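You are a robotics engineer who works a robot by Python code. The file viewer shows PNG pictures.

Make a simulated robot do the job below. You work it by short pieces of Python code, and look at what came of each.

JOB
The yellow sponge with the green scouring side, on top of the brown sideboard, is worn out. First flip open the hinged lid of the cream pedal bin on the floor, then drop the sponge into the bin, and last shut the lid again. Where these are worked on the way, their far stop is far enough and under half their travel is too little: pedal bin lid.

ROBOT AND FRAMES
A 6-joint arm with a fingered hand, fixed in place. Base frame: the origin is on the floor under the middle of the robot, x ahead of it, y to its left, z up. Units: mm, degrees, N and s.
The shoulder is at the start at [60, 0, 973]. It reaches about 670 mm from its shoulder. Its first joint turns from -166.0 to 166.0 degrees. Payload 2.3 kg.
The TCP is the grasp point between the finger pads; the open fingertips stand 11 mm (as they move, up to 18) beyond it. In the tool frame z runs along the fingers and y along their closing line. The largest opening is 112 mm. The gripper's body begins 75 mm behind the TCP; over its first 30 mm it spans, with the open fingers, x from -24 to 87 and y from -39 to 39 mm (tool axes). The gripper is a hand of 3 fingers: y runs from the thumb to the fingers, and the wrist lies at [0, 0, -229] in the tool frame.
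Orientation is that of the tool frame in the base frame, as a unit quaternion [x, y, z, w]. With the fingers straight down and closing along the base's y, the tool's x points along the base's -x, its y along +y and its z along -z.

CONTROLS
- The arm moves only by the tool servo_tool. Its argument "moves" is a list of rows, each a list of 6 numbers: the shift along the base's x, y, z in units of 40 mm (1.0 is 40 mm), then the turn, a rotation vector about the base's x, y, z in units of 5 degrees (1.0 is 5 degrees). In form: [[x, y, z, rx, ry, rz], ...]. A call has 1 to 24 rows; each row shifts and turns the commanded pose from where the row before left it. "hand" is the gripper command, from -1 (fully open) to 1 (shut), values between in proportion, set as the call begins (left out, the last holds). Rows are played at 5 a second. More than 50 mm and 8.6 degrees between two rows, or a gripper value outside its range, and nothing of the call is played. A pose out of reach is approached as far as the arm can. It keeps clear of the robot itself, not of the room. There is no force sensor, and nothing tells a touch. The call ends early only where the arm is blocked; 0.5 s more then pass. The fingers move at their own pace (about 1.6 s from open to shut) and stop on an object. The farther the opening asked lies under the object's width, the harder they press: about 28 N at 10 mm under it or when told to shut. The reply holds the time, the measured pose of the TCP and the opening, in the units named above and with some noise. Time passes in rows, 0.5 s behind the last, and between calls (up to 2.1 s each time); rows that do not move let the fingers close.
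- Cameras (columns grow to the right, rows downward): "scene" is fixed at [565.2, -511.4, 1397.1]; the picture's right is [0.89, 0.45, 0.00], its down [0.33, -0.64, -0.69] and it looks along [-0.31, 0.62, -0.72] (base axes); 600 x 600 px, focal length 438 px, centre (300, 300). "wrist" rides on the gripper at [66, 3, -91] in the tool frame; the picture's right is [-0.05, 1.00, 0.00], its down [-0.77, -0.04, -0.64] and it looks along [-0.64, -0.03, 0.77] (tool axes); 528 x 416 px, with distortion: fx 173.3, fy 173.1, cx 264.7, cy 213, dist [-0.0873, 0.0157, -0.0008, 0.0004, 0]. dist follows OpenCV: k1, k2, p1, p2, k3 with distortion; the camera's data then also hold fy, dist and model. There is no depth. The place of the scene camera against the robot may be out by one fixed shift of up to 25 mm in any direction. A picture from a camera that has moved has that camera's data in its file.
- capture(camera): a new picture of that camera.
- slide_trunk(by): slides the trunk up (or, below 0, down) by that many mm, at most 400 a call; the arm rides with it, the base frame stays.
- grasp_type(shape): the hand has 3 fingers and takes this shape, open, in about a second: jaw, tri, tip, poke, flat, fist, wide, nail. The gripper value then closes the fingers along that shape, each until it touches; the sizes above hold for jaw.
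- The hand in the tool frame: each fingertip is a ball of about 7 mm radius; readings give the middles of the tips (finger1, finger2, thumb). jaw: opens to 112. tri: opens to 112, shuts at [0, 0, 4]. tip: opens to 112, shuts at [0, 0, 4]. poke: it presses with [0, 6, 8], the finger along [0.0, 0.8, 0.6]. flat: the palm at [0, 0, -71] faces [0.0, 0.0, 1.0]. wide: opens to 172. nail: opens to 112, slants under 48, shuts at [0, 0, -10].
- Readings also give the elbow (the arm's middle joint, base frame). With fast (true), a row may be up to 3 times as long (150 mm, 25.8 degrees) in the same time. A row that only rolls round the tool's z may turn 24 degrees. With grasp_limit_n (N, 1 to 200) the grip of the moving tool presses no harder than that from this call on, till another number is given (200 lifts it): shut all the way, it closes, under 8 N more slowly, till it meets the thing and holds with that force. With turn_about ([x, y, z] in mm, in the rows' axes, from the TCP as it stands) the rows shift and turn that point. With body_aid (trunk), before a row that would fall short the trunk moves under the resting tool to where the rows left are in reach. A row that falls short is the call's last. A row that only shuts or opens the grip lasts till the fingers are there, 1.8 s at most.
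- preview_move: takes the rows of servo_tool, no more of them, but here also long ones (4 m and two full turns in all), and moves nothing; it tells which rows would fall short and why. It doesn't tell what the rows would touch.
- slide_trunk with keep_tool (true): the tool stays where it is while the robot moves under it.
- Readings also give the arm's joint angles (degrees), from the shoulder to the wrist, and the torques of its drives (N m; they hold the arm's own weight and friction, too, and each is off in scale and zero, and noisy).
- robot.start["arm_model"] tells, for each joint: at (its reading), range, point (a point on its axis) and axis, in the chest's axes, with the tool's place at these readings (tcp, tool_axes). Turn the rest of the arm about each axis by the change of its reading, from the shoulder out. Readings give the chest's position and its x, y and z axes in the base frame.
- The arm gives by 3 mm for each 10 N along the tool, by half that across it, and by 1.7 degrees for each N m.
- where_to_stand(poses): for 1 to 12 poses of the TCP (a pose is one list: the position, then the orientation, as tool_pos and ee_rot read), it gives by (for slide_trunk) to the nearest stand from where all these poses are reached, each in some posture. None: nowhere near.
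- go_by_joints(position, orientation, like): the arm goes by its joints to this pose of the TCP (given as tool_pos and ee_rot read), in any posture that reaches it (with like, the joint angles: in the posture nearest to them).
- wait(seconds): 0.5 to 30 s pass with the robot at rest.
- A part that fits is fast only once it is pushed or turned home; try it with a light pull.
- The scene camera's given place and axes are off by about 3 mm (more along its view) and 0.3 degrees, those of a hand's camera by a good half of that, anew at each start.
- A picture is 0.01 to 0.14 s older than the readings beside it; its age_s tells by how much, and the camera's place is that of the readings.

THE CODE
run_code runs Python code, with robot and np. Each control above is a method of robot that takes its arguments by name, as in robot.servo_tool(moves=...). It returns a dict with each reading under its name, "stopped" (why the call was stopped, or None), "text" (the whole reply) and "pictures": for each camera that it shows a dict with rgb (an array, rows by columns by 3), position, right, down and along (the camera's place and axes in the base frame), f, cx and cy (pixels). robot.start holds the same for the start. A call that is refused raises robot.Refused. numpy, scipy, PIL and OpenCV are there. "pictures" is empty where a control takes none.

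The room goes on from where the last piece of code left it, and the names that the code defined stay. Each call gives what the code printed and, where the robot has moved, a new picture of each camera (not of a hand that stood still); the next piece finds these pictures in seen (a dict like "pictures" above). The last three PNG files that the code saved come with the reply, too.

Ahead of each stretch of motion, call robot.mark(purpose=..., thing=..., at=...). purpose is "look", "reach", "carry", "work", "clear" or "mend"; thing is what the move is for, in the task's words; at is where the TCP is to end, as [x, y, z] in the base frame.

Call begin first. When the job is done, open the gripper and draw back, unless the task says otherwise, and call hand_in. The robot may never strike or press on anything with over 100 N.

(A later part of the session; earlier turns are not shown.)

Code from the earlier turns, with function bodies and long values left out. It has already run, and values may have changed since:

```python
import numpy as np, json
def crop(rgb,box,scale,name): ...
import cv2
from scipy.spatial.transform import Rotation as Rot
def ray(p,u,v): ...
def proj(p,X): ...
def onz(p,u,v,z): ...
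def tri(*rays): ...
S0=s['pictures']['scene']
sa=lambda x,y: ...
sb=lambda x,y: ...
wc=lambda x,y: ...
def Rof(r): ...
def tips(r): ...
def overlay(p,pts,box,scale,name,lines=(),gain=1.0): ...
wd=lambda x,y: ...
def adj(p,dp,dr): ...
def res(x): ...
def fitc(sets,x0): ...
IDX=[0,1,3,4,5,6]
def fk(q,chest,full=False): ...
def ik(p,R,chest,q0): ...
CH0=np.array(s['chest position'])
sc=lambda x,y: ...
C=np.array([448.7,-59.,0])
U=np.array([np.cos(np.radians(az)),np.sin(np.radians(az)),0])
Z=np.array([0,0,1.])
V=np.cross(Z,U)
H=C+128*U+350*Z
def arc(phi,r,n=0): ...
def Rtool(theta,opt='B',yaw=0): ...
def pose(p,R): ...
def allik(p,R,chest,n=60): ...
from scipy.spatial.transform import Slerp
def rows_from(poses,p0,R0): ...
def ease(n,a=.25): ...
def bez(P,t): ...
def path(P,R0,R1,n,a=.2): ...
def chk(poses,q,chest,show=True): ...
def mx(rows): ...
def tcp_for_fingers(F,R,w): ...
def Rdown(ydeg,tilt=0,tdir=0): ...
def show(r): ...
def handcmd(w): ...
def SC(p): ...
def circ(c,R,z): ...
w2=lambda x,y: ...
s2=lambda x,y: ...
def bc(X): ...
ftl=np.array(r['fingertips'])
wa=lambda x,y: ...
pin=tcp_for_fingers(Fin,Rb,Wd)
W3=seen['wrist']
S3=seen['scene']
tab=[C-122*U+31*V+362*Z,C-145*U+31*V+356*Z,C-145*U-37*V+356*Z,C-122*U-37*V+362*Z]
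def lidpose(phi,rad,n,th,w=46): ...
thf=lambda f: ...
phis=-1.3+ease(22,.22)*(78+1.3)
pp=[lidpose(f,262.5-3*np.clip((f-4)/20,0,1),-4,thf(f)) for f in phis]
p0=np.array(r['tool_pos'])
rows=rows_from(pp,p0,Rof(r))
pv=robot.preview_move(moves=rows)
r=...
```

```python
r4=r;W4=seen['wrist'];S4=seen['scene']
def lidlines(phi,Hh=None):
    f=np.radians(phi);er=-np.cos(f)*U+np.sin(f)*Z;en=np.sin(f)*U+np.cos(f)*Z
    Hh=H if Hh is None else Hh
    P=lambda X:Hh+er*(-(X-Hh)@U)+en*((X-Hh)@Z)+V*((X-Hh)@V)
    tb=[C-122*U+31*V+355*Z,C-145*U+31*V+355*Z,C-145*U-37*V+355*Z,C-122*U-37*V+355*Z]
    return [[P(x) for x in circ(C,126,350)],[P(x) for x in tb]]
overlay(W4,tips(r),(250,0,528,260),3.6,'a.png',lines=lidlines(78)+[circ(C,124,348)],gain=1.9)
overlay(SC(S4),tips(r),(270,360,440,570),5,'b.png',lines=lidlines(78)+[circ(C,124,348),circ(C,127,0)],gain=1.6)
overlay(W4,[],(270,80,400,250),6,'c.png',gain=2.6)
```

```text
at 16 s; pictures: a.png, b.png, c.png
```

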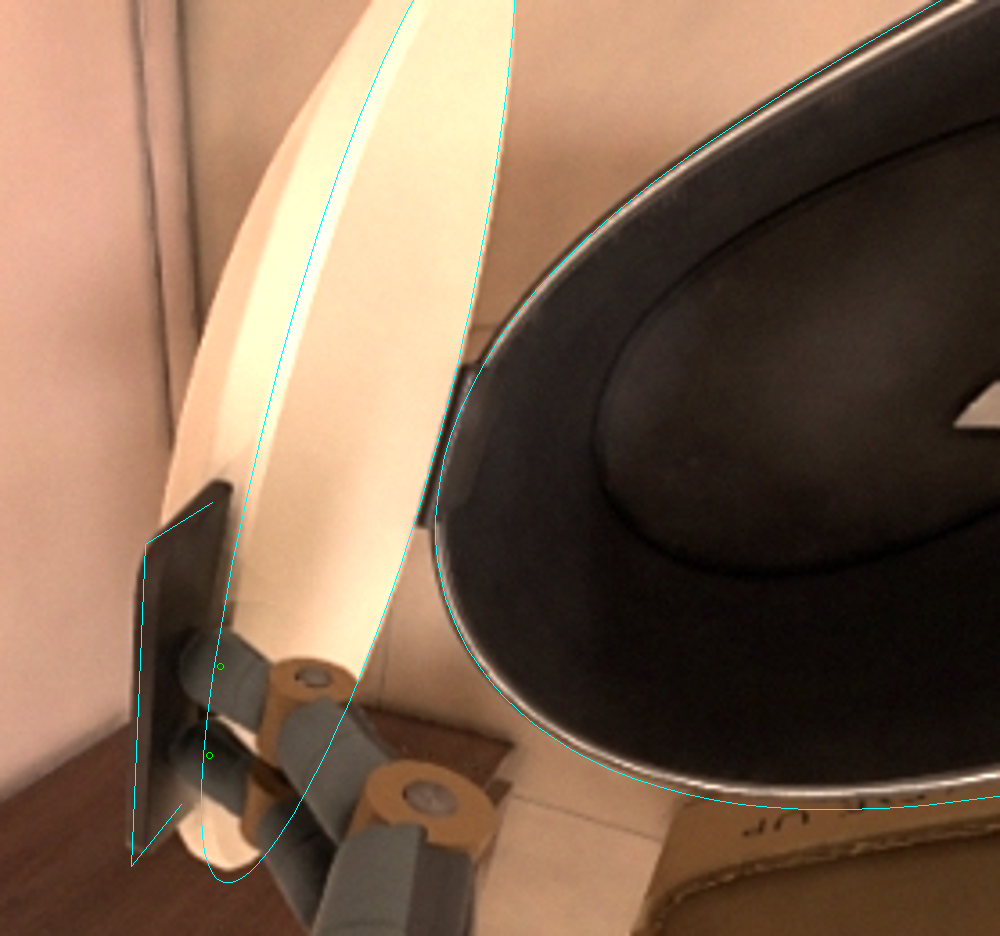

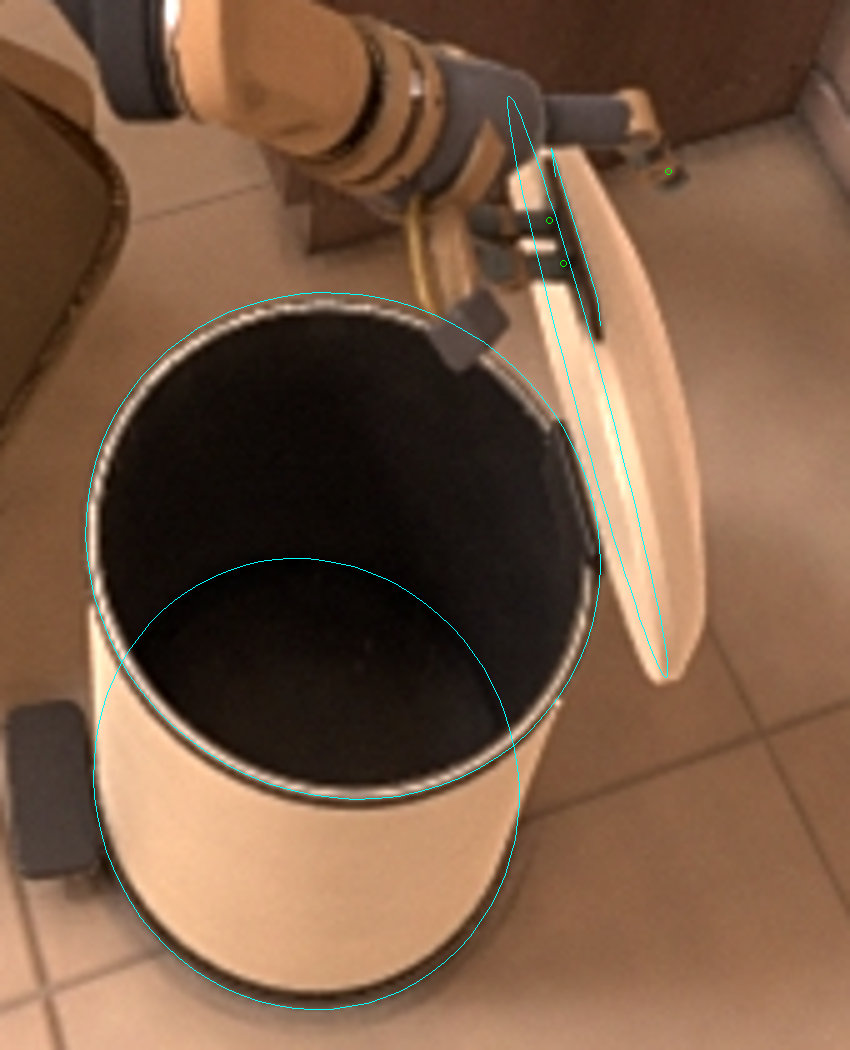

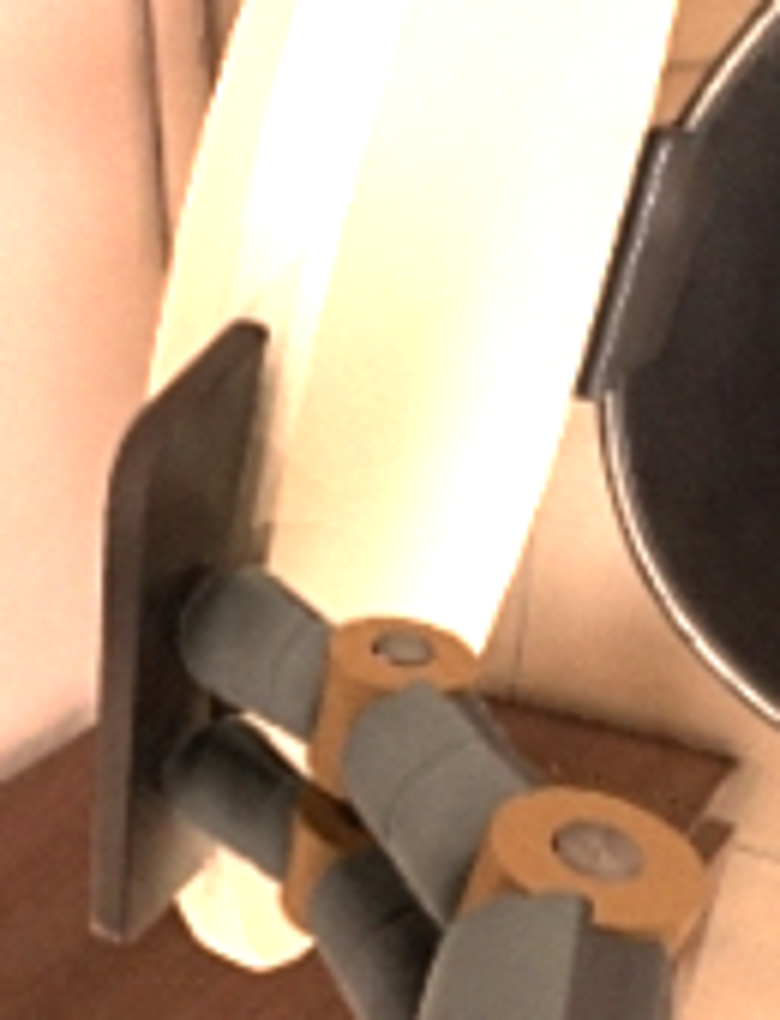

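```python
phis=78+ease(7,.35)*(92-78)
pp=[lidpose(f,260+2*np.clip((f-78)/6,0,1),-4,thf(f)) for f in phis]
p0=np.array(r['tool_pos'])
rows=rows_from(pp,p0,Rof(r));print(mx(rows))
pv=robot.preview_move(moves=rows);print(pv['text'])
if 'every row is in reach' in pv['text']:
    robot.mark(purpose='work',thing='pedal bin lid',at=[float(x) for x in pp[-1][0]])
    r=robot.servo_tool(moves=rows);show(r);print(pp[-1][0])
```

```text
(np.float64(12.5), np.float64(0.6))
every row is in reach
fingertips at the last pose, as now bent (base frame): [[565.0, 7.0, 612.0], [553.0, 23.0, 612.0], [593.0, 39.0, 655.0]]
{'t': 18.2, 'tool_pos': [573.6, 25.5, 637.6], 'ee_rot': [0.82, -0.428, 0.176, -0.338], 'width': 45.3, 'fingertips': [[9.5, 29.9, 5.6], [-10.0, 29.9, 5.0], [0.0, -29.3, 3.3]], 'joint angles': [10.1, 42.9, 0.0, 66.7, 31.0, 52.4, 95.7], 'joint torques': [0.56, -6.78, 0.27, -3.13, 0.27, -0.03, -0.08], 'chest position': [-0.5, 0.6, 693.9], 'stopped': None}
[574.1  26.4 635.9]
at 18 s; pictures: scene, wrist
```

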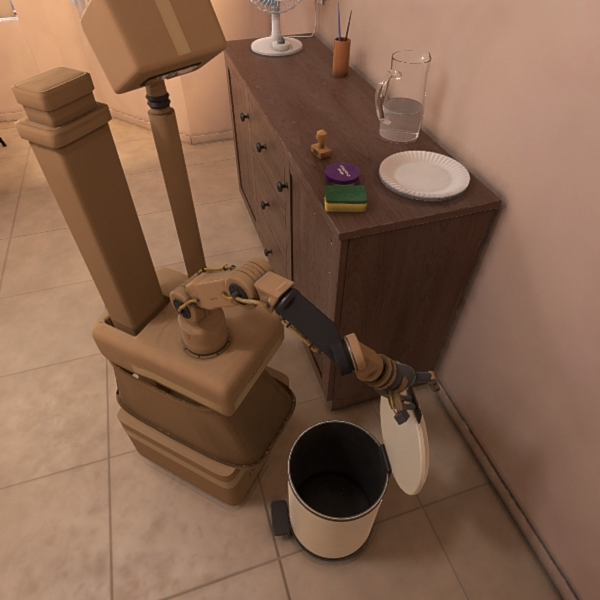

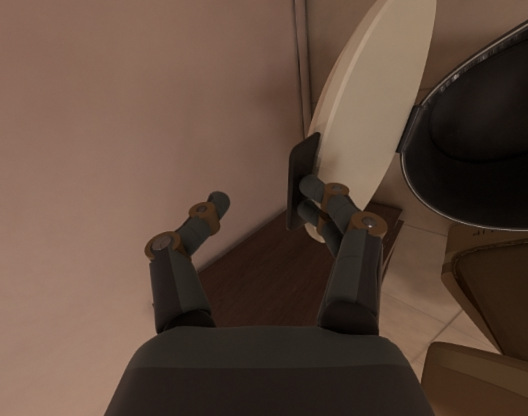

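```python
r5=r;W5=seen['wrist'];S5=seen['scene']
def shift(a,b,box):
    A=cv2.cvtColor(a['rgb'],cv2.COLOR_RGB2GRAY).astype(np.float32)[box[1]:box[3],box[0]:box[2]]
    B=cv2.cvtColor(b['rgb'],cv2.COLOR_RGB2GRAY).astype(np.float32)[box[1]:box[3],box[0]:box[2]]
    M=np.eye(2,3,dtype=np.float32)
    cc,M=cv2.findTransformECC(A,B,M,cv2.MOTION_TRANSLATION,(3,100,1e-6),None,3);return round(float(M[0,2]),2),round(float(M[1,2]),2),round(cc,3)
print('rim',shift(S4,S5,(280,450,370,530)),'foot',shift(S0,S5,(290,530,380,570)),'pedal',shift(S0,S5,(265,497,290,542)))
c=robot.capture(camera='wrist');Wc=c['pictures']['wrist'];print(shift(W5,Wc,(280,100,330,170)))
overlay(Wc,tips(r),(250,0,528,260),3.6,'a.png',lines=lidlines(92)+[circ(C,124,348)],gain=1.9)
overlay(Wc,[],(270,80,430,250),6,'c.png',gain=2.6)
```

```text
rim (0.0, -0.0, 1.0) foot (0.08, -0.03, 0.999) pedal (-0.01, 0.01, 0.999)
(-0.01, 0.01, 1.0)
at 18 s; pictures: a.png, c.png
```

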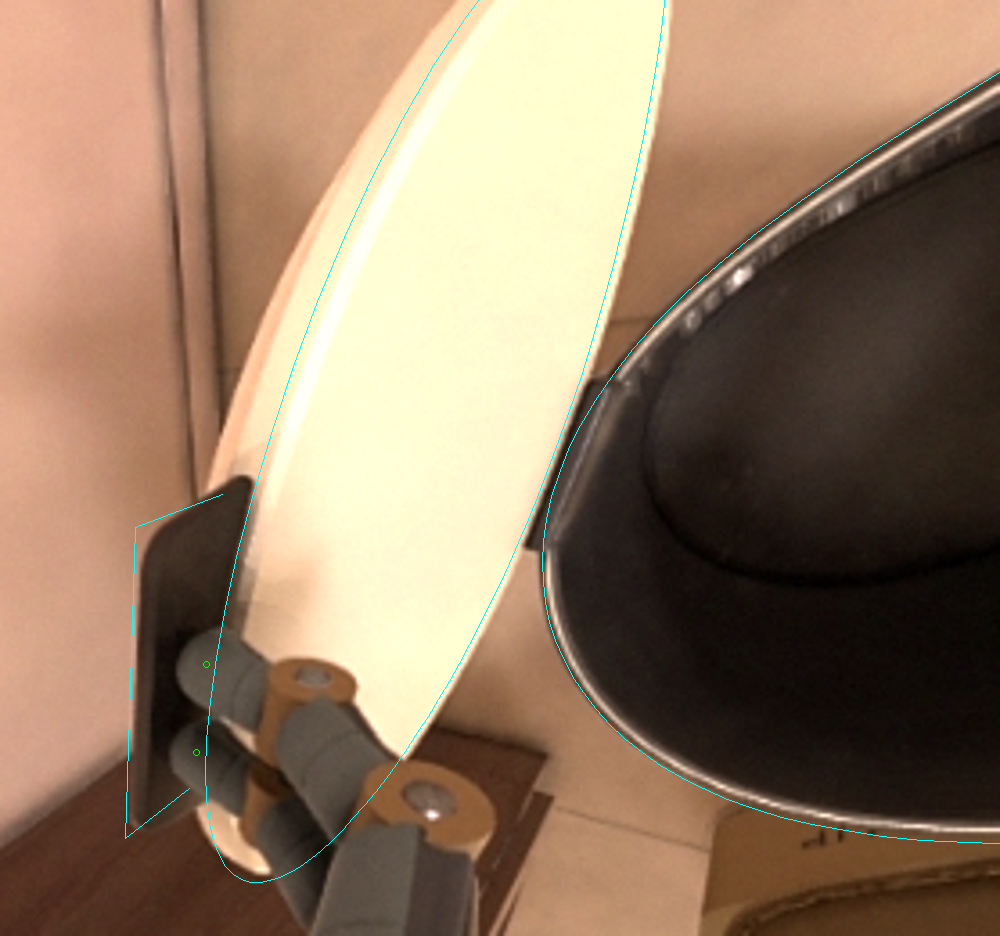

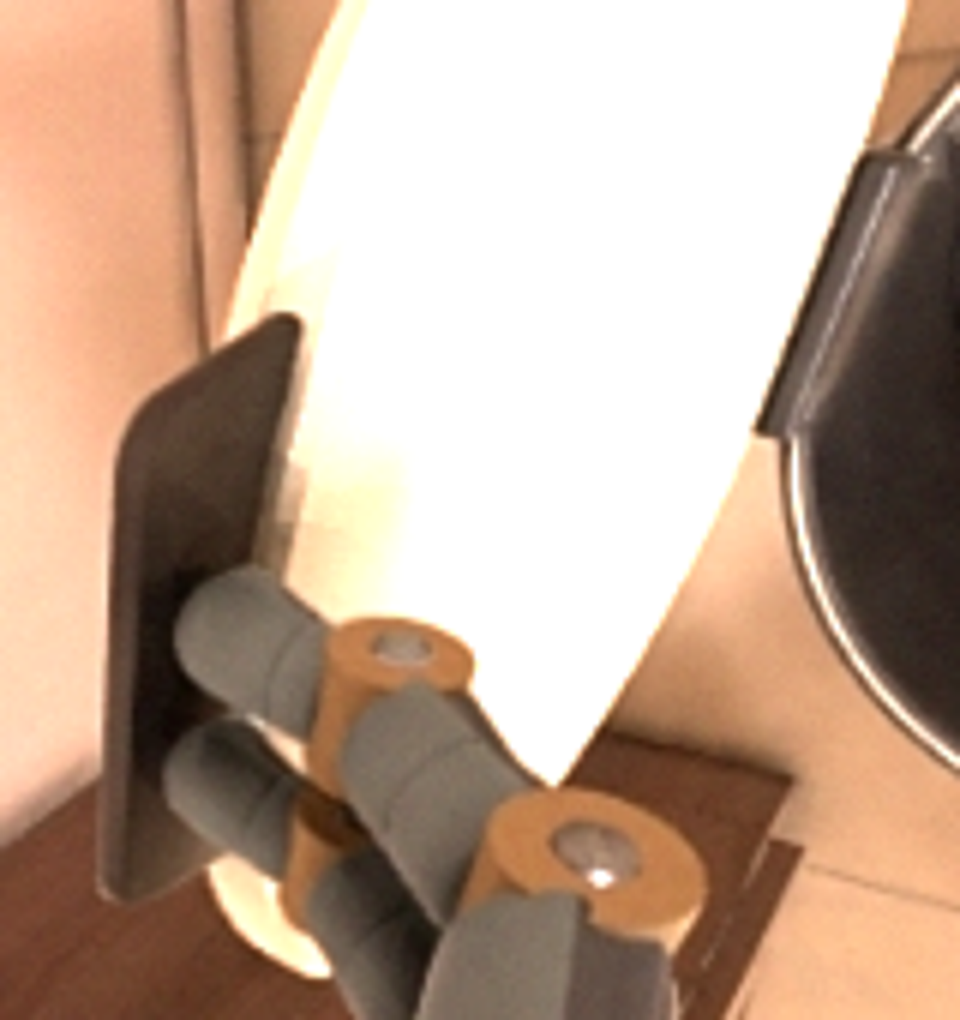

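```python
phis=92+ease(4,.4)*(97-92)
pp=[lidpose(f,261,-4,45) for f in phis]
p0=np.array(r['tool_pos'])
rows=rows_from(pp,p0,Rof(r));print(mx(rows))
pv=robot.preview_move(moves=rows);print(pv['text'])
if 'every row is in reach' in pv['text']:
    robot.mark(purpose='work',thing='pedal bin lid',at=[float(x) for x in pp[-1][0]])
    r=robot.servo_tool(moves=rows);show(r);print(pp[-1][0])
```

```text
(np.float64(7.8), np.float64(0.2))
every row is in reach
fingertips at the last pose, as now bent (base frame): [[584.0, 21.0, 608.0], [572.0, 37.0, 607.0], [612.0, 53.0, 651.0]]
{'t': 19.5, 'tool_pos': [592.2, 38.1, 634.1], 'ee_rot': [0.821, -0.429, 0.175, -0.335], 'width': 47.3, 'fingertips': [[10.4, 30.5, 5.1], [-10.7, 30.7, 4.9], [0.0, -29.3, 3.3]], 'joint angles': [7.7, 49.1, 0.0, 56.1, 26.1, 54.6, 101.9], 'joint torques': [-1.17, -7.32, 0.33, -3.14, 0.83, -0.31, -0.12], 'chest position': [-1.0, 0.3, 694.0], 'stopped': None}
[592.6  39.3 633.6]
at 19 s; pictures: scene, wrist
```

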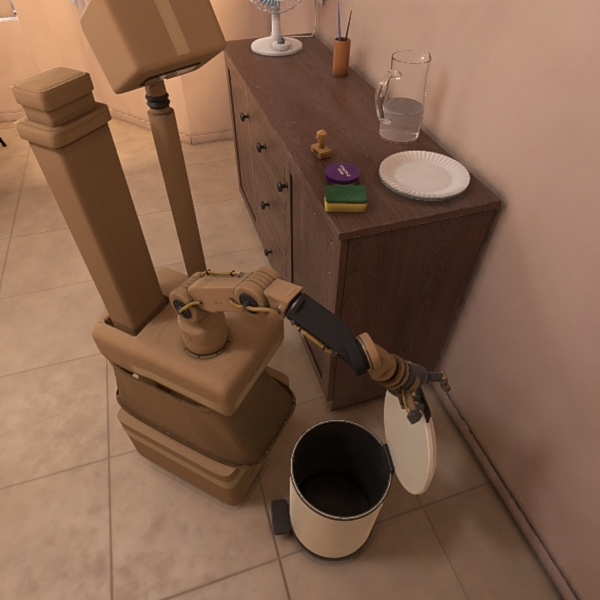

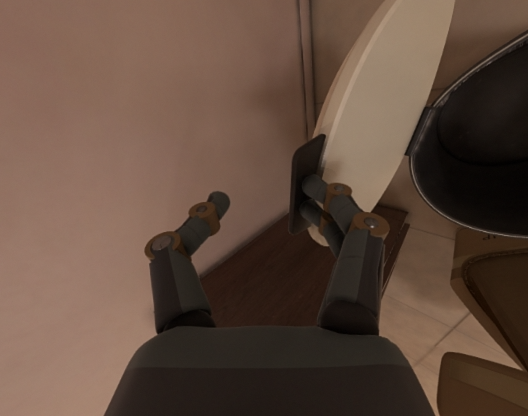

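```python
r6=r;W6=seen['wrist'];S6=seen['scene']
print('rim',shift(S5,S6,(280,450,370,530)),'foot',shift(S0,S6,(290,530,380,570)),'pedal',shift(S0,S6,(265,497,290,542)))
pp=[lidpose(f,rad,-4,45) for f,rad in((96.3,261),(95.3,261),(94.3,261),(93.3,261.5),(92,262),(90,264),(87,268),(84.5,272),(83.5,274))]
p0=np.array(r['tool_pos'])
rows=rows_from(pp,p0,Rof(r));print(mx(rows))
robot.mark(purpose='clear',thing='pedal bin lid',at=[float(x) for x in pp[-1][0]])
r=robot.servo_tool(moves=rows);show(r);print(pp[-1][0])
```

```text
rim (2.29, -0.92, 0.981) foot (0.45, -0.37, 0.963) pedal (0.36, -0.96, 0.932)
(np.float64(14.4), np.float64(0.6))
{'t': 21.7, 'tool_pos': [541.3, 4.7, 643.1], 'ee_rot': [0.818, -0.425, 0.181, -0.343], 'width': 45.6, 'fingertips': [[10.3, 30.3, 3.4], [-10.1, 29.4, 4.1], [0.0, -29.3, 3.3]], 'joint angles': [14.4, 34.4, 0.0, 80.9, 37.9, 51.0, 85.4], 'joint torques': [0.61, -6.77, 0.25, -2.79, 0.22, 0.06, -0.13], 'chest position': [-0.5, 0.5, 693.9], 'stopped': None}
[541.1   3.3 645.8]
at 22 s; pictures: scene, wrist
```

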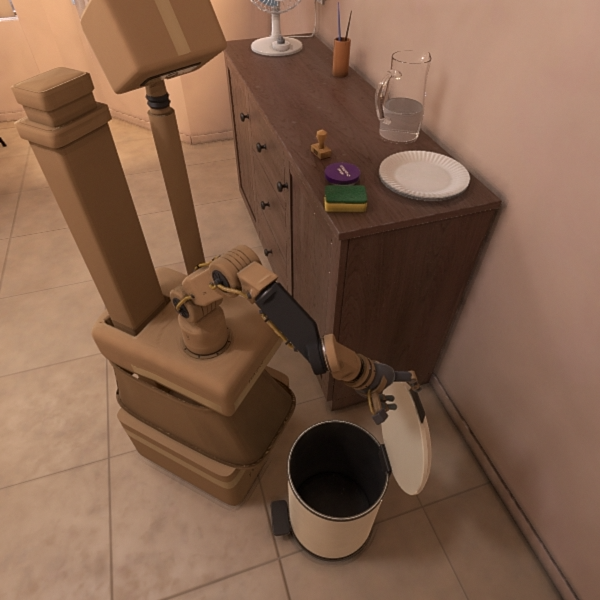

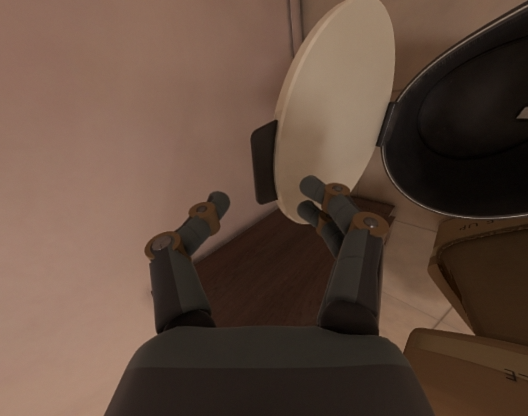

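```python
r7=r;W7=seen['wrist'];S7=seen['scene']
print('rim',shift(S5,S7,(280,450,370,530)),'foot',shift(S0,S7,(290,530,380,570)),'pedal',shift(S0,S7,(265,497,290,542)))
overlay(W7,tips(r),(200,0,460,260),3.8,'a.png',lines=lidlines(95)+[circ(C,124,348)],gain=1.9)
overlay(SC(S7),tips(r),(340,350,460,510),6,'b.png',lines=lidlines(95),gain=1.6)
for tr in(-30,-80):
  for yd in(207,27):
    for tilt in(0,10,20,30):
        q,e=ik(np.array([264,333,815.]),Rdown(yd,tilt,117),CH0+[0,0,tr],[-58,46,0,69,-10,70,170 if yd==207 else 10])
        q2,e2=ik(np.array([264,333,895.]),Rdown(yd,tilt,117),CH0+[0,0,tr],q)
        print(tr,yd,tilt,q[IDX].round(),round(e,1),q2[IDX].round(),round(e2,1))
```

```text
rim (0.05, -0.03, 1.0) foot (0.08, -0.06, 0.998) pedal (0.03, -0.13, 0.997)
-30 207 0 [-57.  59.  35. -35. 112. 172.] 25.3 [-58.  46.  40. -39. 117. 172.] 3.1
-30 207 10 [-50.  41.  72.  -7.  77. 172.] 19.3 [-52.  38.  55. -22. 101. 172.] 7.4
-30 207 20 [-48.  36.  84.   6.  64. 171.] 0.0 [-48.  31.  71.  -5.  86. 171.] 0.0
-30 207 30 [-42.  35.  91.  21.  61. 156.] 0.0 [-42.  28.  80.   9.  79. 161.] 0.0
-30 27 0 [-58.  44.  65. -24.  84.   7.] 0.0 [-58.  44.  44. -37. 112.  -5.] 0.0
-30 27 10 [-53.  39.  76. -10.  72.   2.] 0.0 [-53.  36.  60. -20.  96.  -4.] 0.0
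-30 27 20 [-48.  36.  84.   6.  64.  -9.] 0.0 [-48.  31.  71.  -5.  86.  -9.] 0.0
-30 27 30 [-42.  35.  91.  21.  61. -24.] 0.0 [-42.  28.  80.   9.  79. -19.] 0.0
-80 207 0 [-58.  50.  39. -37. 114. 172.] 12.4 [-58.  51.  16. -58. 146. 153.] 6.9
-80 207 10 [-51.  39.  61. -17.  93. 172.] 13.5 [-53.  40.  38. -32. 120. 167.] 0.0
-80 207 20 [-48.  32.  77.  -1.  77. 171.] 0.0 [-48.  32.  56. -14. 103. 168.] 0.0
-80 207 30 [-42.  30.  85.  13.  72. 160.] 0.0 [-42.  27.  68.   1.  94. 163.] 0.0
-80 27 0 [-58.  43.  55. -31. 100.   1.] 0.0 [-58.  51.  16. -58. 146. -27.] 6.9
-80 27 10 [-53.  36.  67. -16.  86.  -1.] 0.0 [-53.  40.  38. -32. 120. -13.] 0.0
-80 27 20 [-48.  32.  77.  -1.  77.  -9.] 0.0 [-48.  32.  56. -14. 103. -12.] 0.0
-80 27 30 [-42.  30.  85.  13.  72. -20.] 0.0 [-42.  27.  68.   1.  94. -17.] 0.0
at 22 s; pictures: a.png, b.png
```

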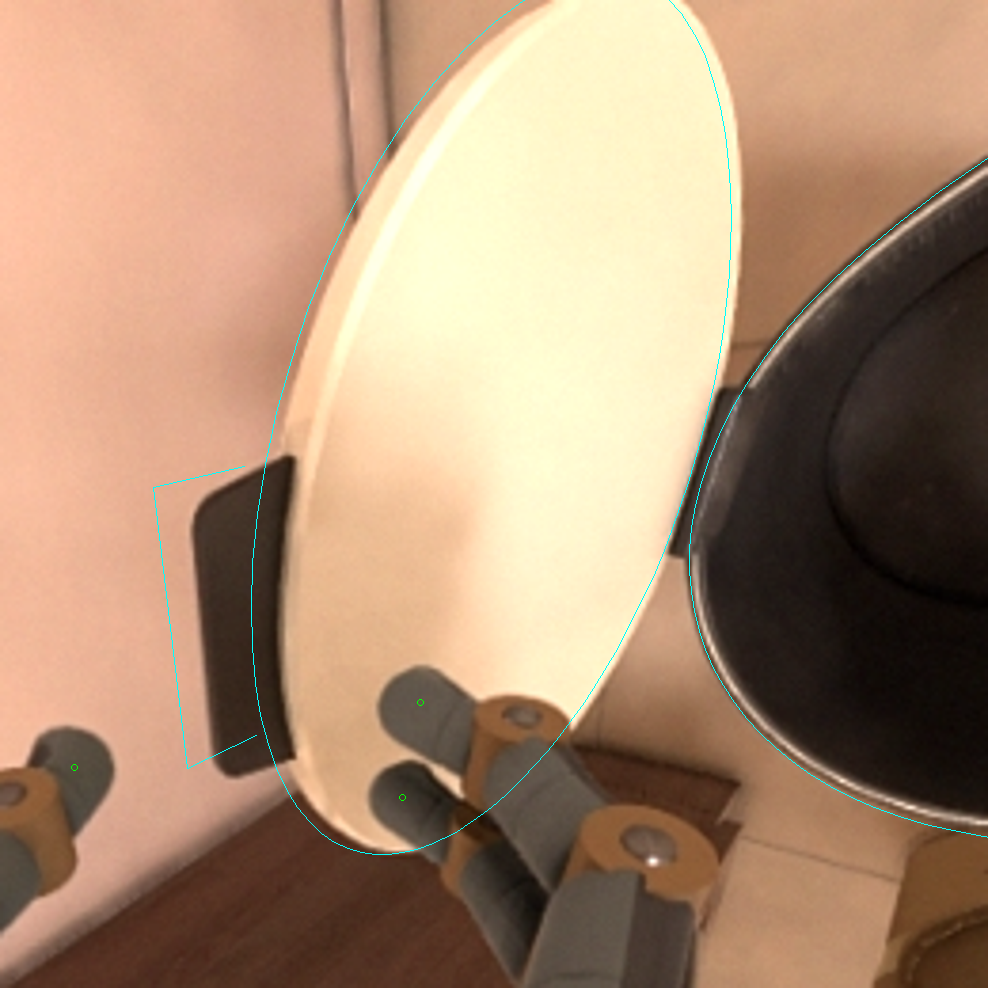

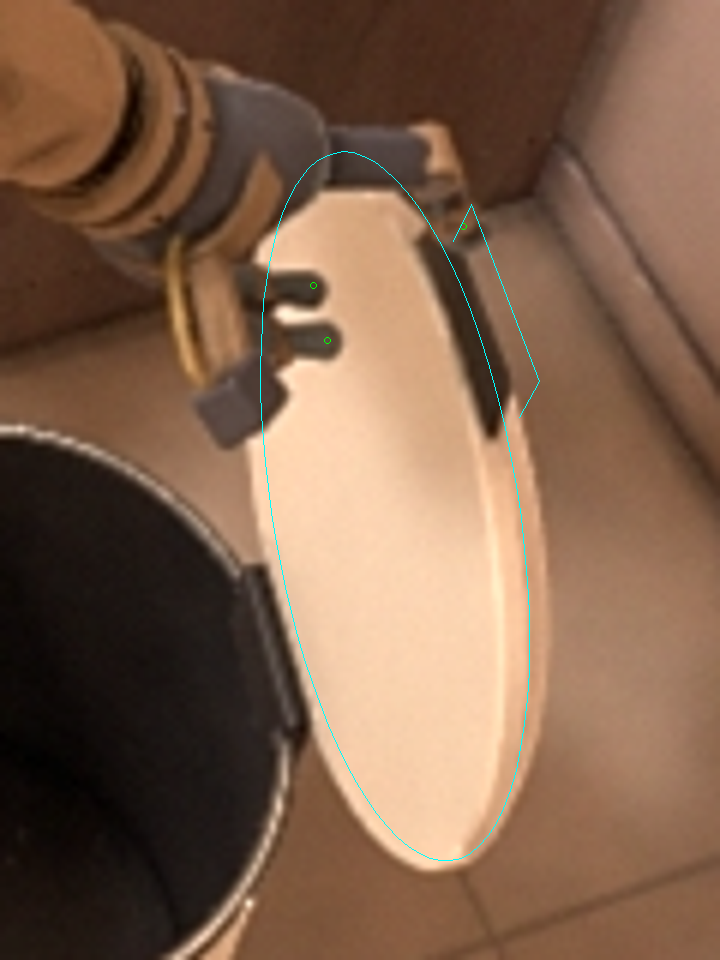

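```python
Rs=Rdown(207,26,117)
SP=np.array([264,333,820.])
pre_s=SP-Rs[:,2]*95
pst=np.array(r['tool_pos'])+[0,0,210]
pp=path([pst,[470,90,930],[350,230,940],pre_s],Rof(r),Rs,18)
print(mx(rows_from(pp,pst,Rof(r))))
q=chk(pp,np.array(r['joint angles']),np.array(r['chest position'])+[0,0,210])
chk([(SP,Rs)],q,np.array(r['chest position'])+[0,0,210])
print(robot.where_to_stand(poses=[pose(pre_s,Rs),pose(SP,Rs)])['text'])
```

```text
(np.float64(28.4), np.float64(3.3))
[537.2   9.6 857.4] [14. 33. 81. 36. 52. 88.] 0.0 dq 2 wrist [ 405.  -84. 1020.]
[529.   19.4 865.3] [12. 31. 81. 32. 53. 93.] 0.0 dq 5 wrist [ 403.  -74. 1032.]
[516.   34.8 876.2] [10. 28. 82. 26. 56. 99.] 0.0 dq 7 wrist [ 398.  -59. 1049.]
[499.9  53.9 887.5] [  7.  25.  82.  20.  60. 106.] 0.0 dq 7 wrist [ 393.  -39. 1067.]
[482.9  73.9 897.3] [  3.  22.  82.  15.  64. 112.] 0.0 dq 6 wrist [ 387.  -19. 1083.]
[465.3  94.4 905.4] [ -0.  20.  81.  10.  68. 118.] 0.0 dq 6 wrist [ 380.    1. 1097.]
[447.3 115.4 912.1] [ -4.  18.  81.   6.  72. 124.] 0.0 dq 5 wrist [ 374.   22. 1108.]
[429.  136.5 917.3] [ -8.  17.  80.   2.  76. 129.] 0.0 dq 5 wrist [ 367.   44. 1117.]
[410.5 157.6 921.1] [-12.  17.  79.  -1.  80. 133.] 0.0 dq 5 wrist [ 361.   65. 1125.]
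[392.2 178.4 923.4] [-16.  16.  78.  -3.  83. 138.] 0.0 dq 4 wrist [ 355.   86. 1130.]
[374.  198.8 924.4] [-20.  17.  76.  -5.  87. 142.] 0.0 dq 4 wrist [ 349.  107. 1133.]
[356.2 218.5 924. ] [-24.  18.  75.  -6.  89. 145.] 0.0 dq 4 wrist [ 343.  127. 1133.]
[339.  237.4 922.3] [-28.  19.  74.  -6.  92. 149.] 0.0 dq 4 wrist [ 339.  146. 1132.]
[322.5 255.1 919.4] [-31.  20.  72.  -6.  94. 152.] 0.0 dq 3 wrist [ 335.  164. 1129.]
[306.9 271.5 915.2] [-34.  22.  71.  -6.  96. 154.] 0.0 dq 3 wrist [ 332.  181. 1124.]
[294.6 284.2 910.7] [-36.  24.  70.  -5.  97. 156.] 0.0 dq 2 wrist [ 330.  194. 1118.]
[286.7 292.1 907.3] [-37.  25.  69.  -4.  97. 157.] 0.0 dq 1 wrist [ 329.  203. 1114.]
[282.9 295.9 905.4] [-38.  25.  69.  -4.  98. 158.] 0.0 dq 1 wrist [ 328.  206. 1111.]
[264. 333. 820.] [-44.  31.  83.   9.  72. 165.] 0.0 dq 26 wrist [ 310.  244. 1026.]
by: 300.0
at 22 s; pictures: scene, wrist
```

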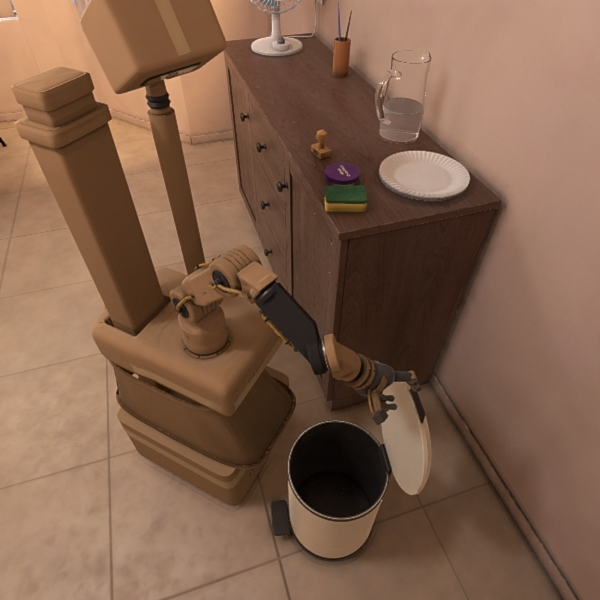

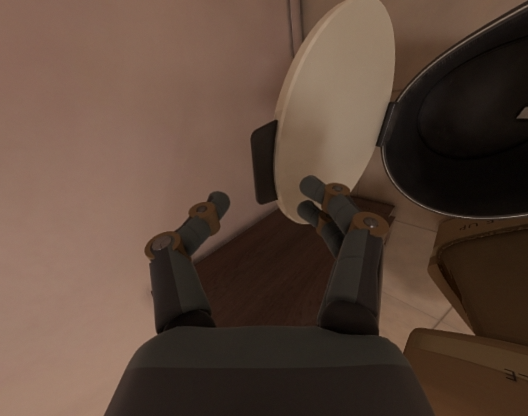

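```python
robot.mark(purpose='reach',thing='yellow sponge',at=[float(x) for x in SP])
r=robot.slide_trunk(by=230);show(r)
p0=np.array(r['tool_pos'])
pp=path([p0,[470,90,925],[350,230,935],pre_s],Rof(r),Rs,16)
rows=rows_from(pp,p0,Rof(r));print(mx(rows))
pv=robot.preview_move(moves=rows+rows_from(path([pre_s,SP],Rs,Rs,5),pre_s,Rs));print(pv['text'])
if 'every row is in reach' in pv['text']:
    r=robot.servo_tool(moves=rows,hand=-1);show(r);print(pp[-1][0])
```

```text
{'t': 25.1, 'tool_pos': [540.9, 4.9, 873.3], 'ee_rot': [0.818, -0.425, 0.18, -0.342], 'width': 45.6, 'fingertips': [[10.3, 30.3, 3.4], [-10.1, 29.4, 4.1], [0.0, -29.3, 3.3]], 'joint angles': [14.4, 34.3, 0.0, 80.3, 37.1, 51.5, 86.1], 'joint torques': [0.15, -6.88, 0.27, -3.24, 0.23, 0.06, -0.05], 'chest position': [-0.6, 2.3, 921.4], 'stopped': None}
(np.float64(31.6), np.float64(3.7))
every row is in reach
fingertips at the last pose, as now bent (base frame): [[240.0, 312.0, 812.0], [233.0, 329.0, 821.0], [290.0, 348.0, 817.0]]
{'t': 28.7, 'tool_pos': [284.2, 295.0, 905.7], 'ee_rot': [0.832, -0.508, -0.192, -0.117], 'width': 110.6, 'fingertips': [[9.7, 63.2, 3.7], [-9.7, 62.6, 4.2], [0.5, -62.2, 2.6]], 'joint angles': [-37.1, 25.4, 0.0, 73.9, -1.1, 92.3, 157.4], 'joint torques': [0.64, -6.01, 0.34, -2.53, 0.31, 0.0, -0.11], 'chest position': [-0.4, 1.3, 921.3], 'stopped': None}
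[282.9 295.9 905.4]
at 29 s; pictures: scene, wrist
```

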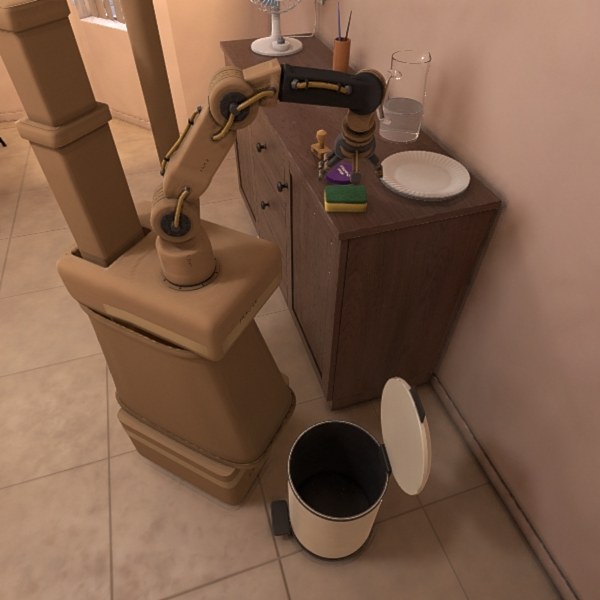

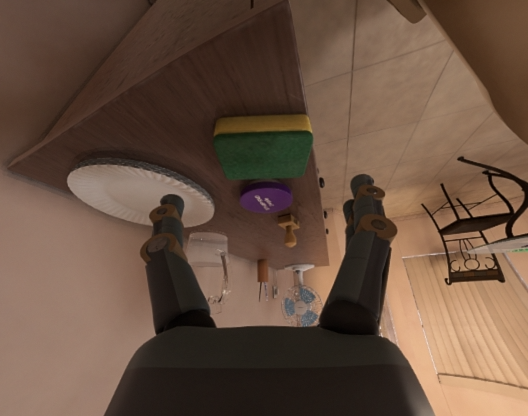

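```python
r8=r;W8=seen['wrist'];S8=seen['scene']
a_=np.array([np.cos(np.radians(27)),np.sin(np.radians(27)),0]);b_=np.cross(Z,a_)
def box(c,L,Wd_,z):return [np.array([c[0],c[1],z])+a_*i*L/2+b_*j*Wd_/2 for i,j in((1,1),(1,-1),(-1,-1),(-1,1),(1,1))]
overlay(W8,[],(190,95,340,225),7,'a.png',lines=[box(SP,93,69,829),box(SP,93,69,798)],gain=1.7)
overlay(SC(S8),tips(r),(305,140,395,225),11,'b.png',lines=[box(SP,93,69,829)],gain=1.5)
```

```text
at 29 s; pictures: a.png, b.png
```

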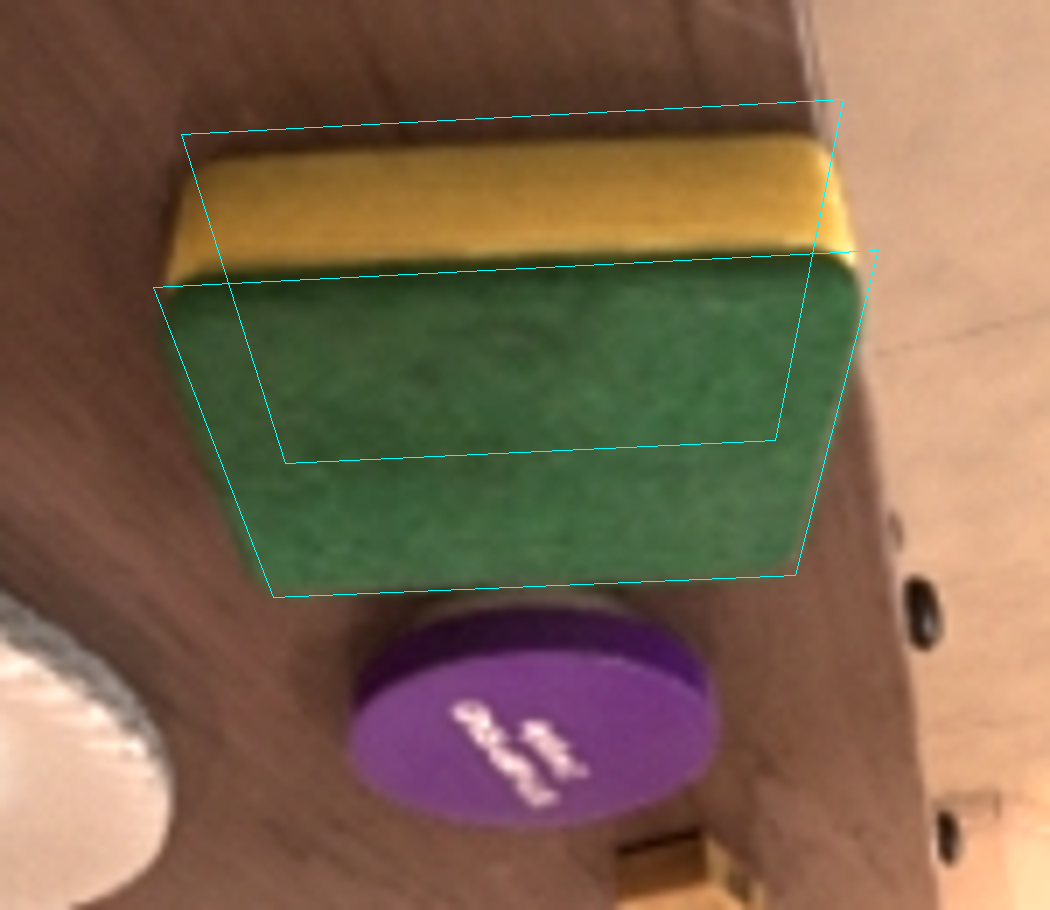

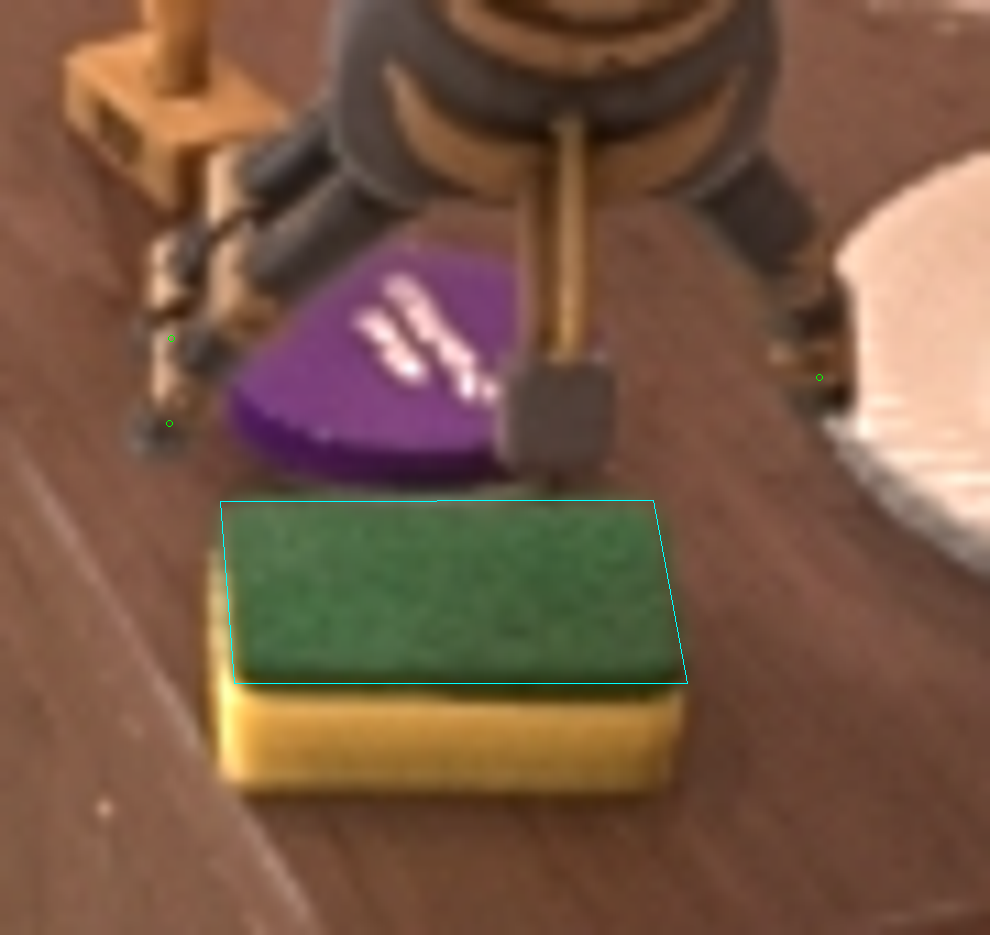

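```python
SP=np.array([265,332.8,820.])
p0=np.array(r['tool_pos'])
pp=path([p0,SP],Rof(r),Rs,8,a=.35)
rows=rows_from(pp,p0,Rof(r));print(mx(rows))
robot.mark(purpose='reach',thing='yellow sponge',at=[float(x) for x in SP])
r=robot.servo_tool(moves=rows);show(r)
if r['stopped'] is None and np.linalg.norm(np.array(r['tool_pos'])-SP)<4:
    r=robot.servo_tool(moves=[[0]*6],hand=handcmd(70),grasp_limit_n=10);show(r)
```

```text
(np.float64(15.9), np.float64(0.0))
{'t': 31.1, 'tool_pos': [265.4, 331.8, 822.0], 'ee_rot': [0.829, -0.512, -0.19, -0.118], 'width': 110.6, 'fingertips': [[9.7, 63.2, 3.7], [-9.7, 62.6, 4.2], [0.5, -62.2, 2.6]], 'joint angles': [-43.8, 32.0, 0.0, 86.0, 11.3, 67.6, 163.4], 'joint torques': [0.16, -6.12, 0.3, -2.8, 0.2, 0.05, -0.07], 'chest position': [-0.4, 1.5, 921.3], 'stopped': None}
{'t': 32.2, 'tool_pos': [265.3, 331.7, 822.1], 'ee_rot': [0.829, -0.512, -0.19, -0.118], 'width': 80.6, 'fingertips': [[9.5, 45.5, 4.5], [-10.7, 44.5, 3.9], [0.3, -55.2, 2.7]], 'joint angles': [-43.8, 31.9, 0.0, 86.0, 11.3, 67.6, 163.4], 'joint torques': [0.21, -6.27, 0.25, -2.63, 0.21, 0.01, -0.07], 'chest position': [-0.4, 1.5, 921.3], 'stopped': None}
at 32 s; pictures: scene, wrist
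```

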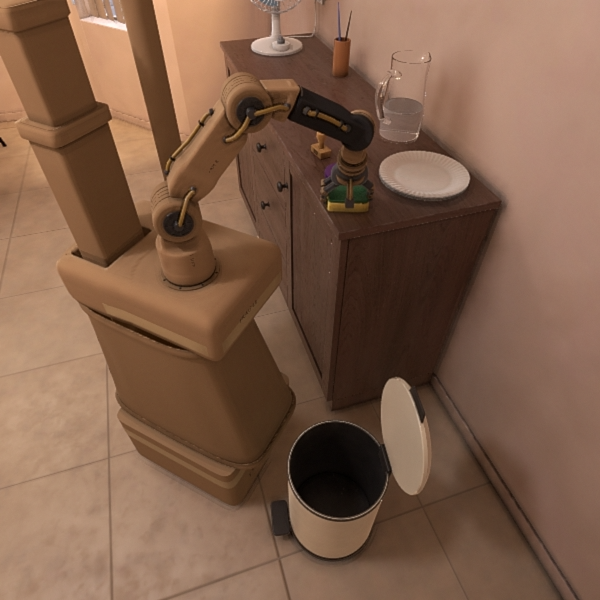

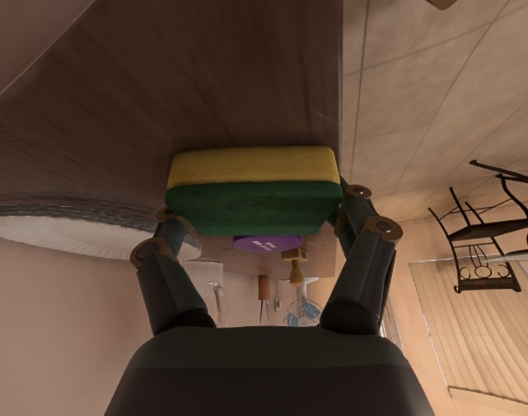

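```python
Rd=Rtool(72,'B')
DP=C-12*U+385*Z
p0=np.array(r['tool_pos'])
pend=DP+230*Z
pp=path([p0,p0+[8,-18,120],[400,60,950],[437,-62,800],pend],Rof(r),Rd,24,a=.25)
sl=Slerp([0,1],Rot.from_matrix([Rof(r),Rd]))
pp=[(p,sl(t).as_matrix()) for (p,_),t in zip(pp,np.r_[0,0,0,ease(21,.25).clip(0,1)])]
tdir=np.array([-.702,.712,0])
for p,R in pp[::2]:print(p,'t beyond side',round(p@tdir+47),'cam',(p+R@[87,0,-75]).round())
q=chk(pp,np.array(r['joint angles']),np.array(r['chest position']),show=False);print(q)
rows=rows_from(pp,p0,Rof(r));print(mx(rows))
pv=robot.preview_move(moves=rows);print(pv['text'])
```

```text
[265.8 330.6 827.7] t beyond side 96 cam [315. 231. 857.]
[269.7 322.4 848.8] t beyond side 87 cam [319. 223. 878.]
[282.3 296.2 876.8] t beyond side 60 cam [332. 197. 908.]
[304.8 249.  897.3] t beyond side 10 cam [353. 151. 933.]
[331.3 192.  902.5] t beyond side -49 cam [378.  96. 943.]
[358.5 131.7 892.3] t beyond side -111 cam [404.  37. 938.]
[383.9  73.5 867.3] t beyond side -170 cam [427. -20. 918.]
[405.5  21.8 828.6] t beyond side -222 cam [447. -70. 884.]
[422.  -19.8 777.5] t beyond side -263 cam [ 461. -110.  838.]
[432.9 -48.9 715.9] t beyond side -292 cam [ 469. -137.  781.]
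[437.6 -62.3 659.3] t beyond side -305 cam [ 471. -148.  728.]
[438.8 -65.6 623.7] t beyond side -308 cam [ 470. -150.  695.]
[18.5 60.8  0.  91.9 36.1 25.  81.3]
(np.float64(34.8), np.float64(1.8))
every row is in reach
fingertips at the last pose, as now bent (base frame): [[409.0, -97.0, 596.0], [397.0, -80.0, 596.0], [481.0, -33.0, 628.0]]
at 32 s; pictures: scene, wrist
```

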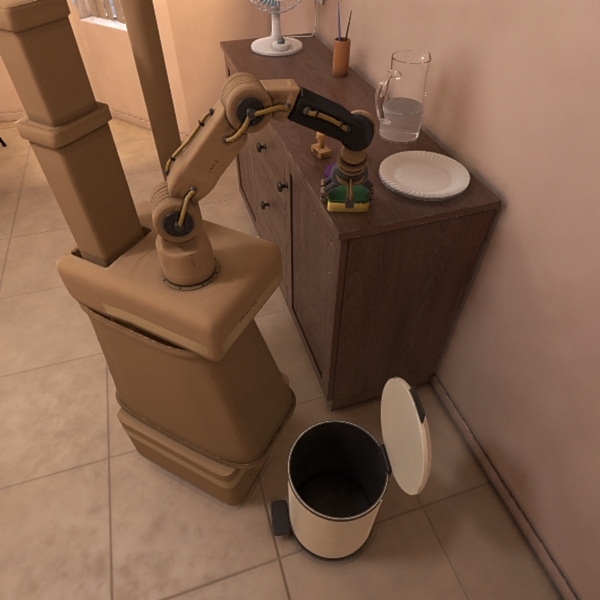

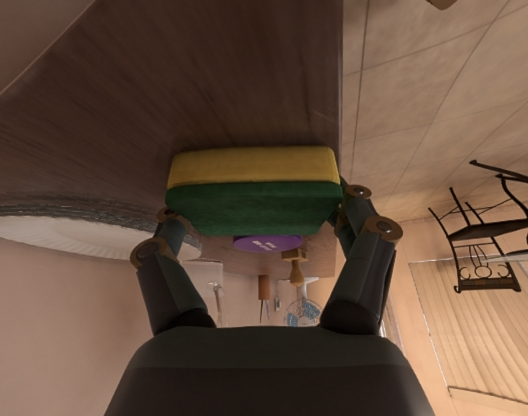

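```python
robot.mark(purpose='carry',thing='yellow sponge',at=[float(x) for x in DP])
r=robot.servo_tool(moves=rows);show(r)
if r['stopped'] is None and np.linalg.norm(np.array(r['tool_pos'])-pend)<8 and r['width']>74:
    r=robot.slide_trunk(by=-230);show(r)
```

```text
{'t': 38.2, 'tool_pos': [436.7, -63.8, 614.0], 'ee_rot': [0.877, -0.455, 0.07, -0.138], 'width': 69.4, 'fingertips': [[10.0, 41.1, 3.7], [-10.4, 39.8, 4.2], [0.1, -45.9, 3.2]], 'joint angles': [18.3, 61.3, 0.0, 91.8, 35.8, 24.9, 81.6], 'joint torques': [-0.13, -7.32, 0.28, -1.64, 0.13, -0.06, -0.09], 'chest position': [0.2, 0.1, 920.9], 'stopped': None}
at 38 s; pictures: scene, wrist
```

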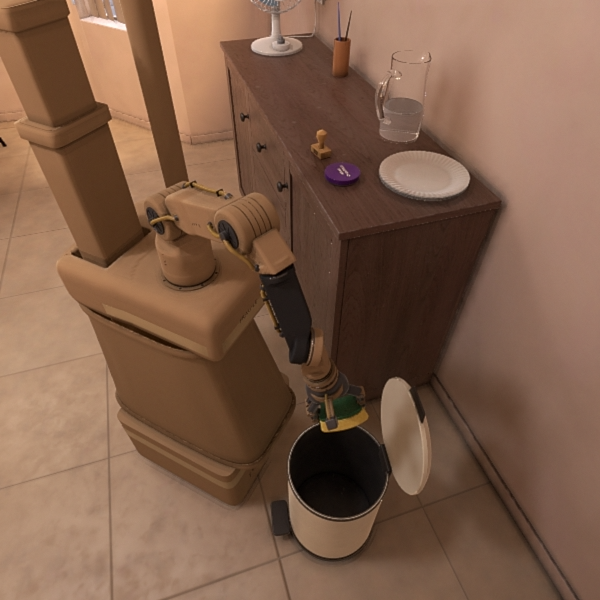

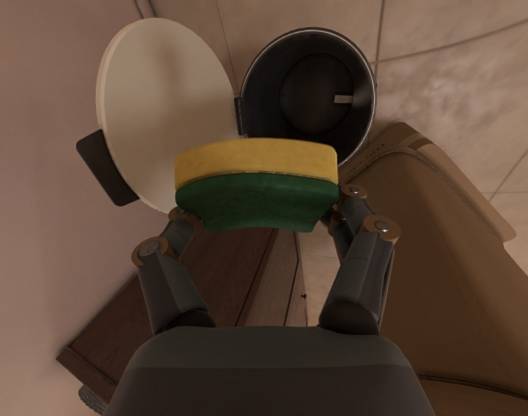

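```python
r9=r;W9=seen['wrist'];S9=seen['scene']
r=robot.slide_trunk(by=-230);show(r);print(bc(np.array(r['tool_pos'])))
```

```text
{'t': 41.6, 'tool_pos': [437.5, -64.0, 384.0], 'ee_rot': [0.877, -0.455, 0.07, -0.138], 'width': 69.4, 'fingertips': [[10.0, 41.1, 3.7], [-10.4, 39.8, 4.2], [0.1, -45.9, 3.2]], 'joint angles': [18.1, 61.9, 0.0, 91.4, 36.5, 24.6, 81.1], 'joint torques': [0.61, -6.67, 0.29, -1.94, 0.06, 0.03, -0.05], 'chest position': [1.1, 0.8, 696.1], 'stopped': None}
[-12.    2.3 384. ]
at 42 s; pictures: scene, wrist
```

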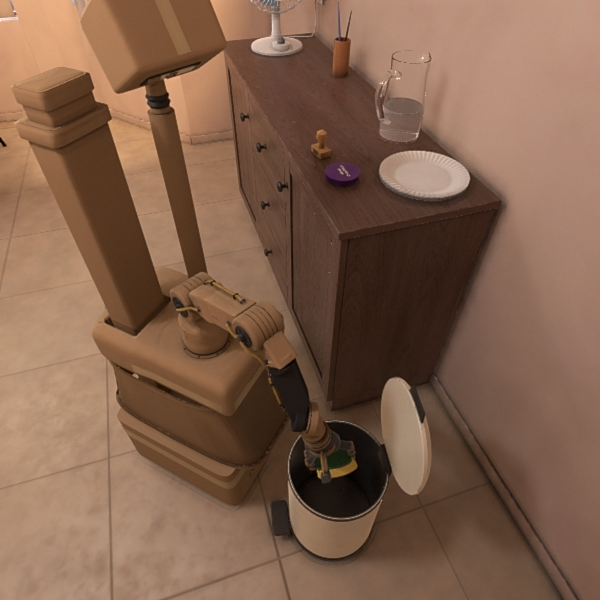

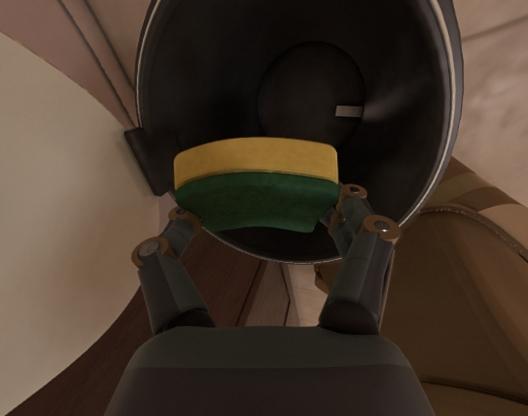

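```python
robot.mark(purpose='clear',thing='yellow sponge',at=[float(x) for x in r['tool_pos']])
r=robot.servo_tool(moves=[[0]*6],hand=-1);show(r)
```

```text
{'t': 42.7, 'tool_pos': [437.9, -64.5, 383.4], 'ee_rot': [0.877, -0.455, 0.07, -0.138], 'width': 111.6, 'fingertips': [[10.3, 62.4, 4.2], [-9.9, 62.8, 4.6], [0.2, -64.2, 3.0]], 'joint angles': [18.2, 62.1, 0.0, 91.2, 36.4, 24.7, 81.2], 'joint torques': [0.04, -6.73, 0.33, -1.87, 0.09, -0.03, -0.08], 'chest position': [1.1, 0.8, 696.0], 'stopped': None}
at 43 s; pictures: scene, wrist
```

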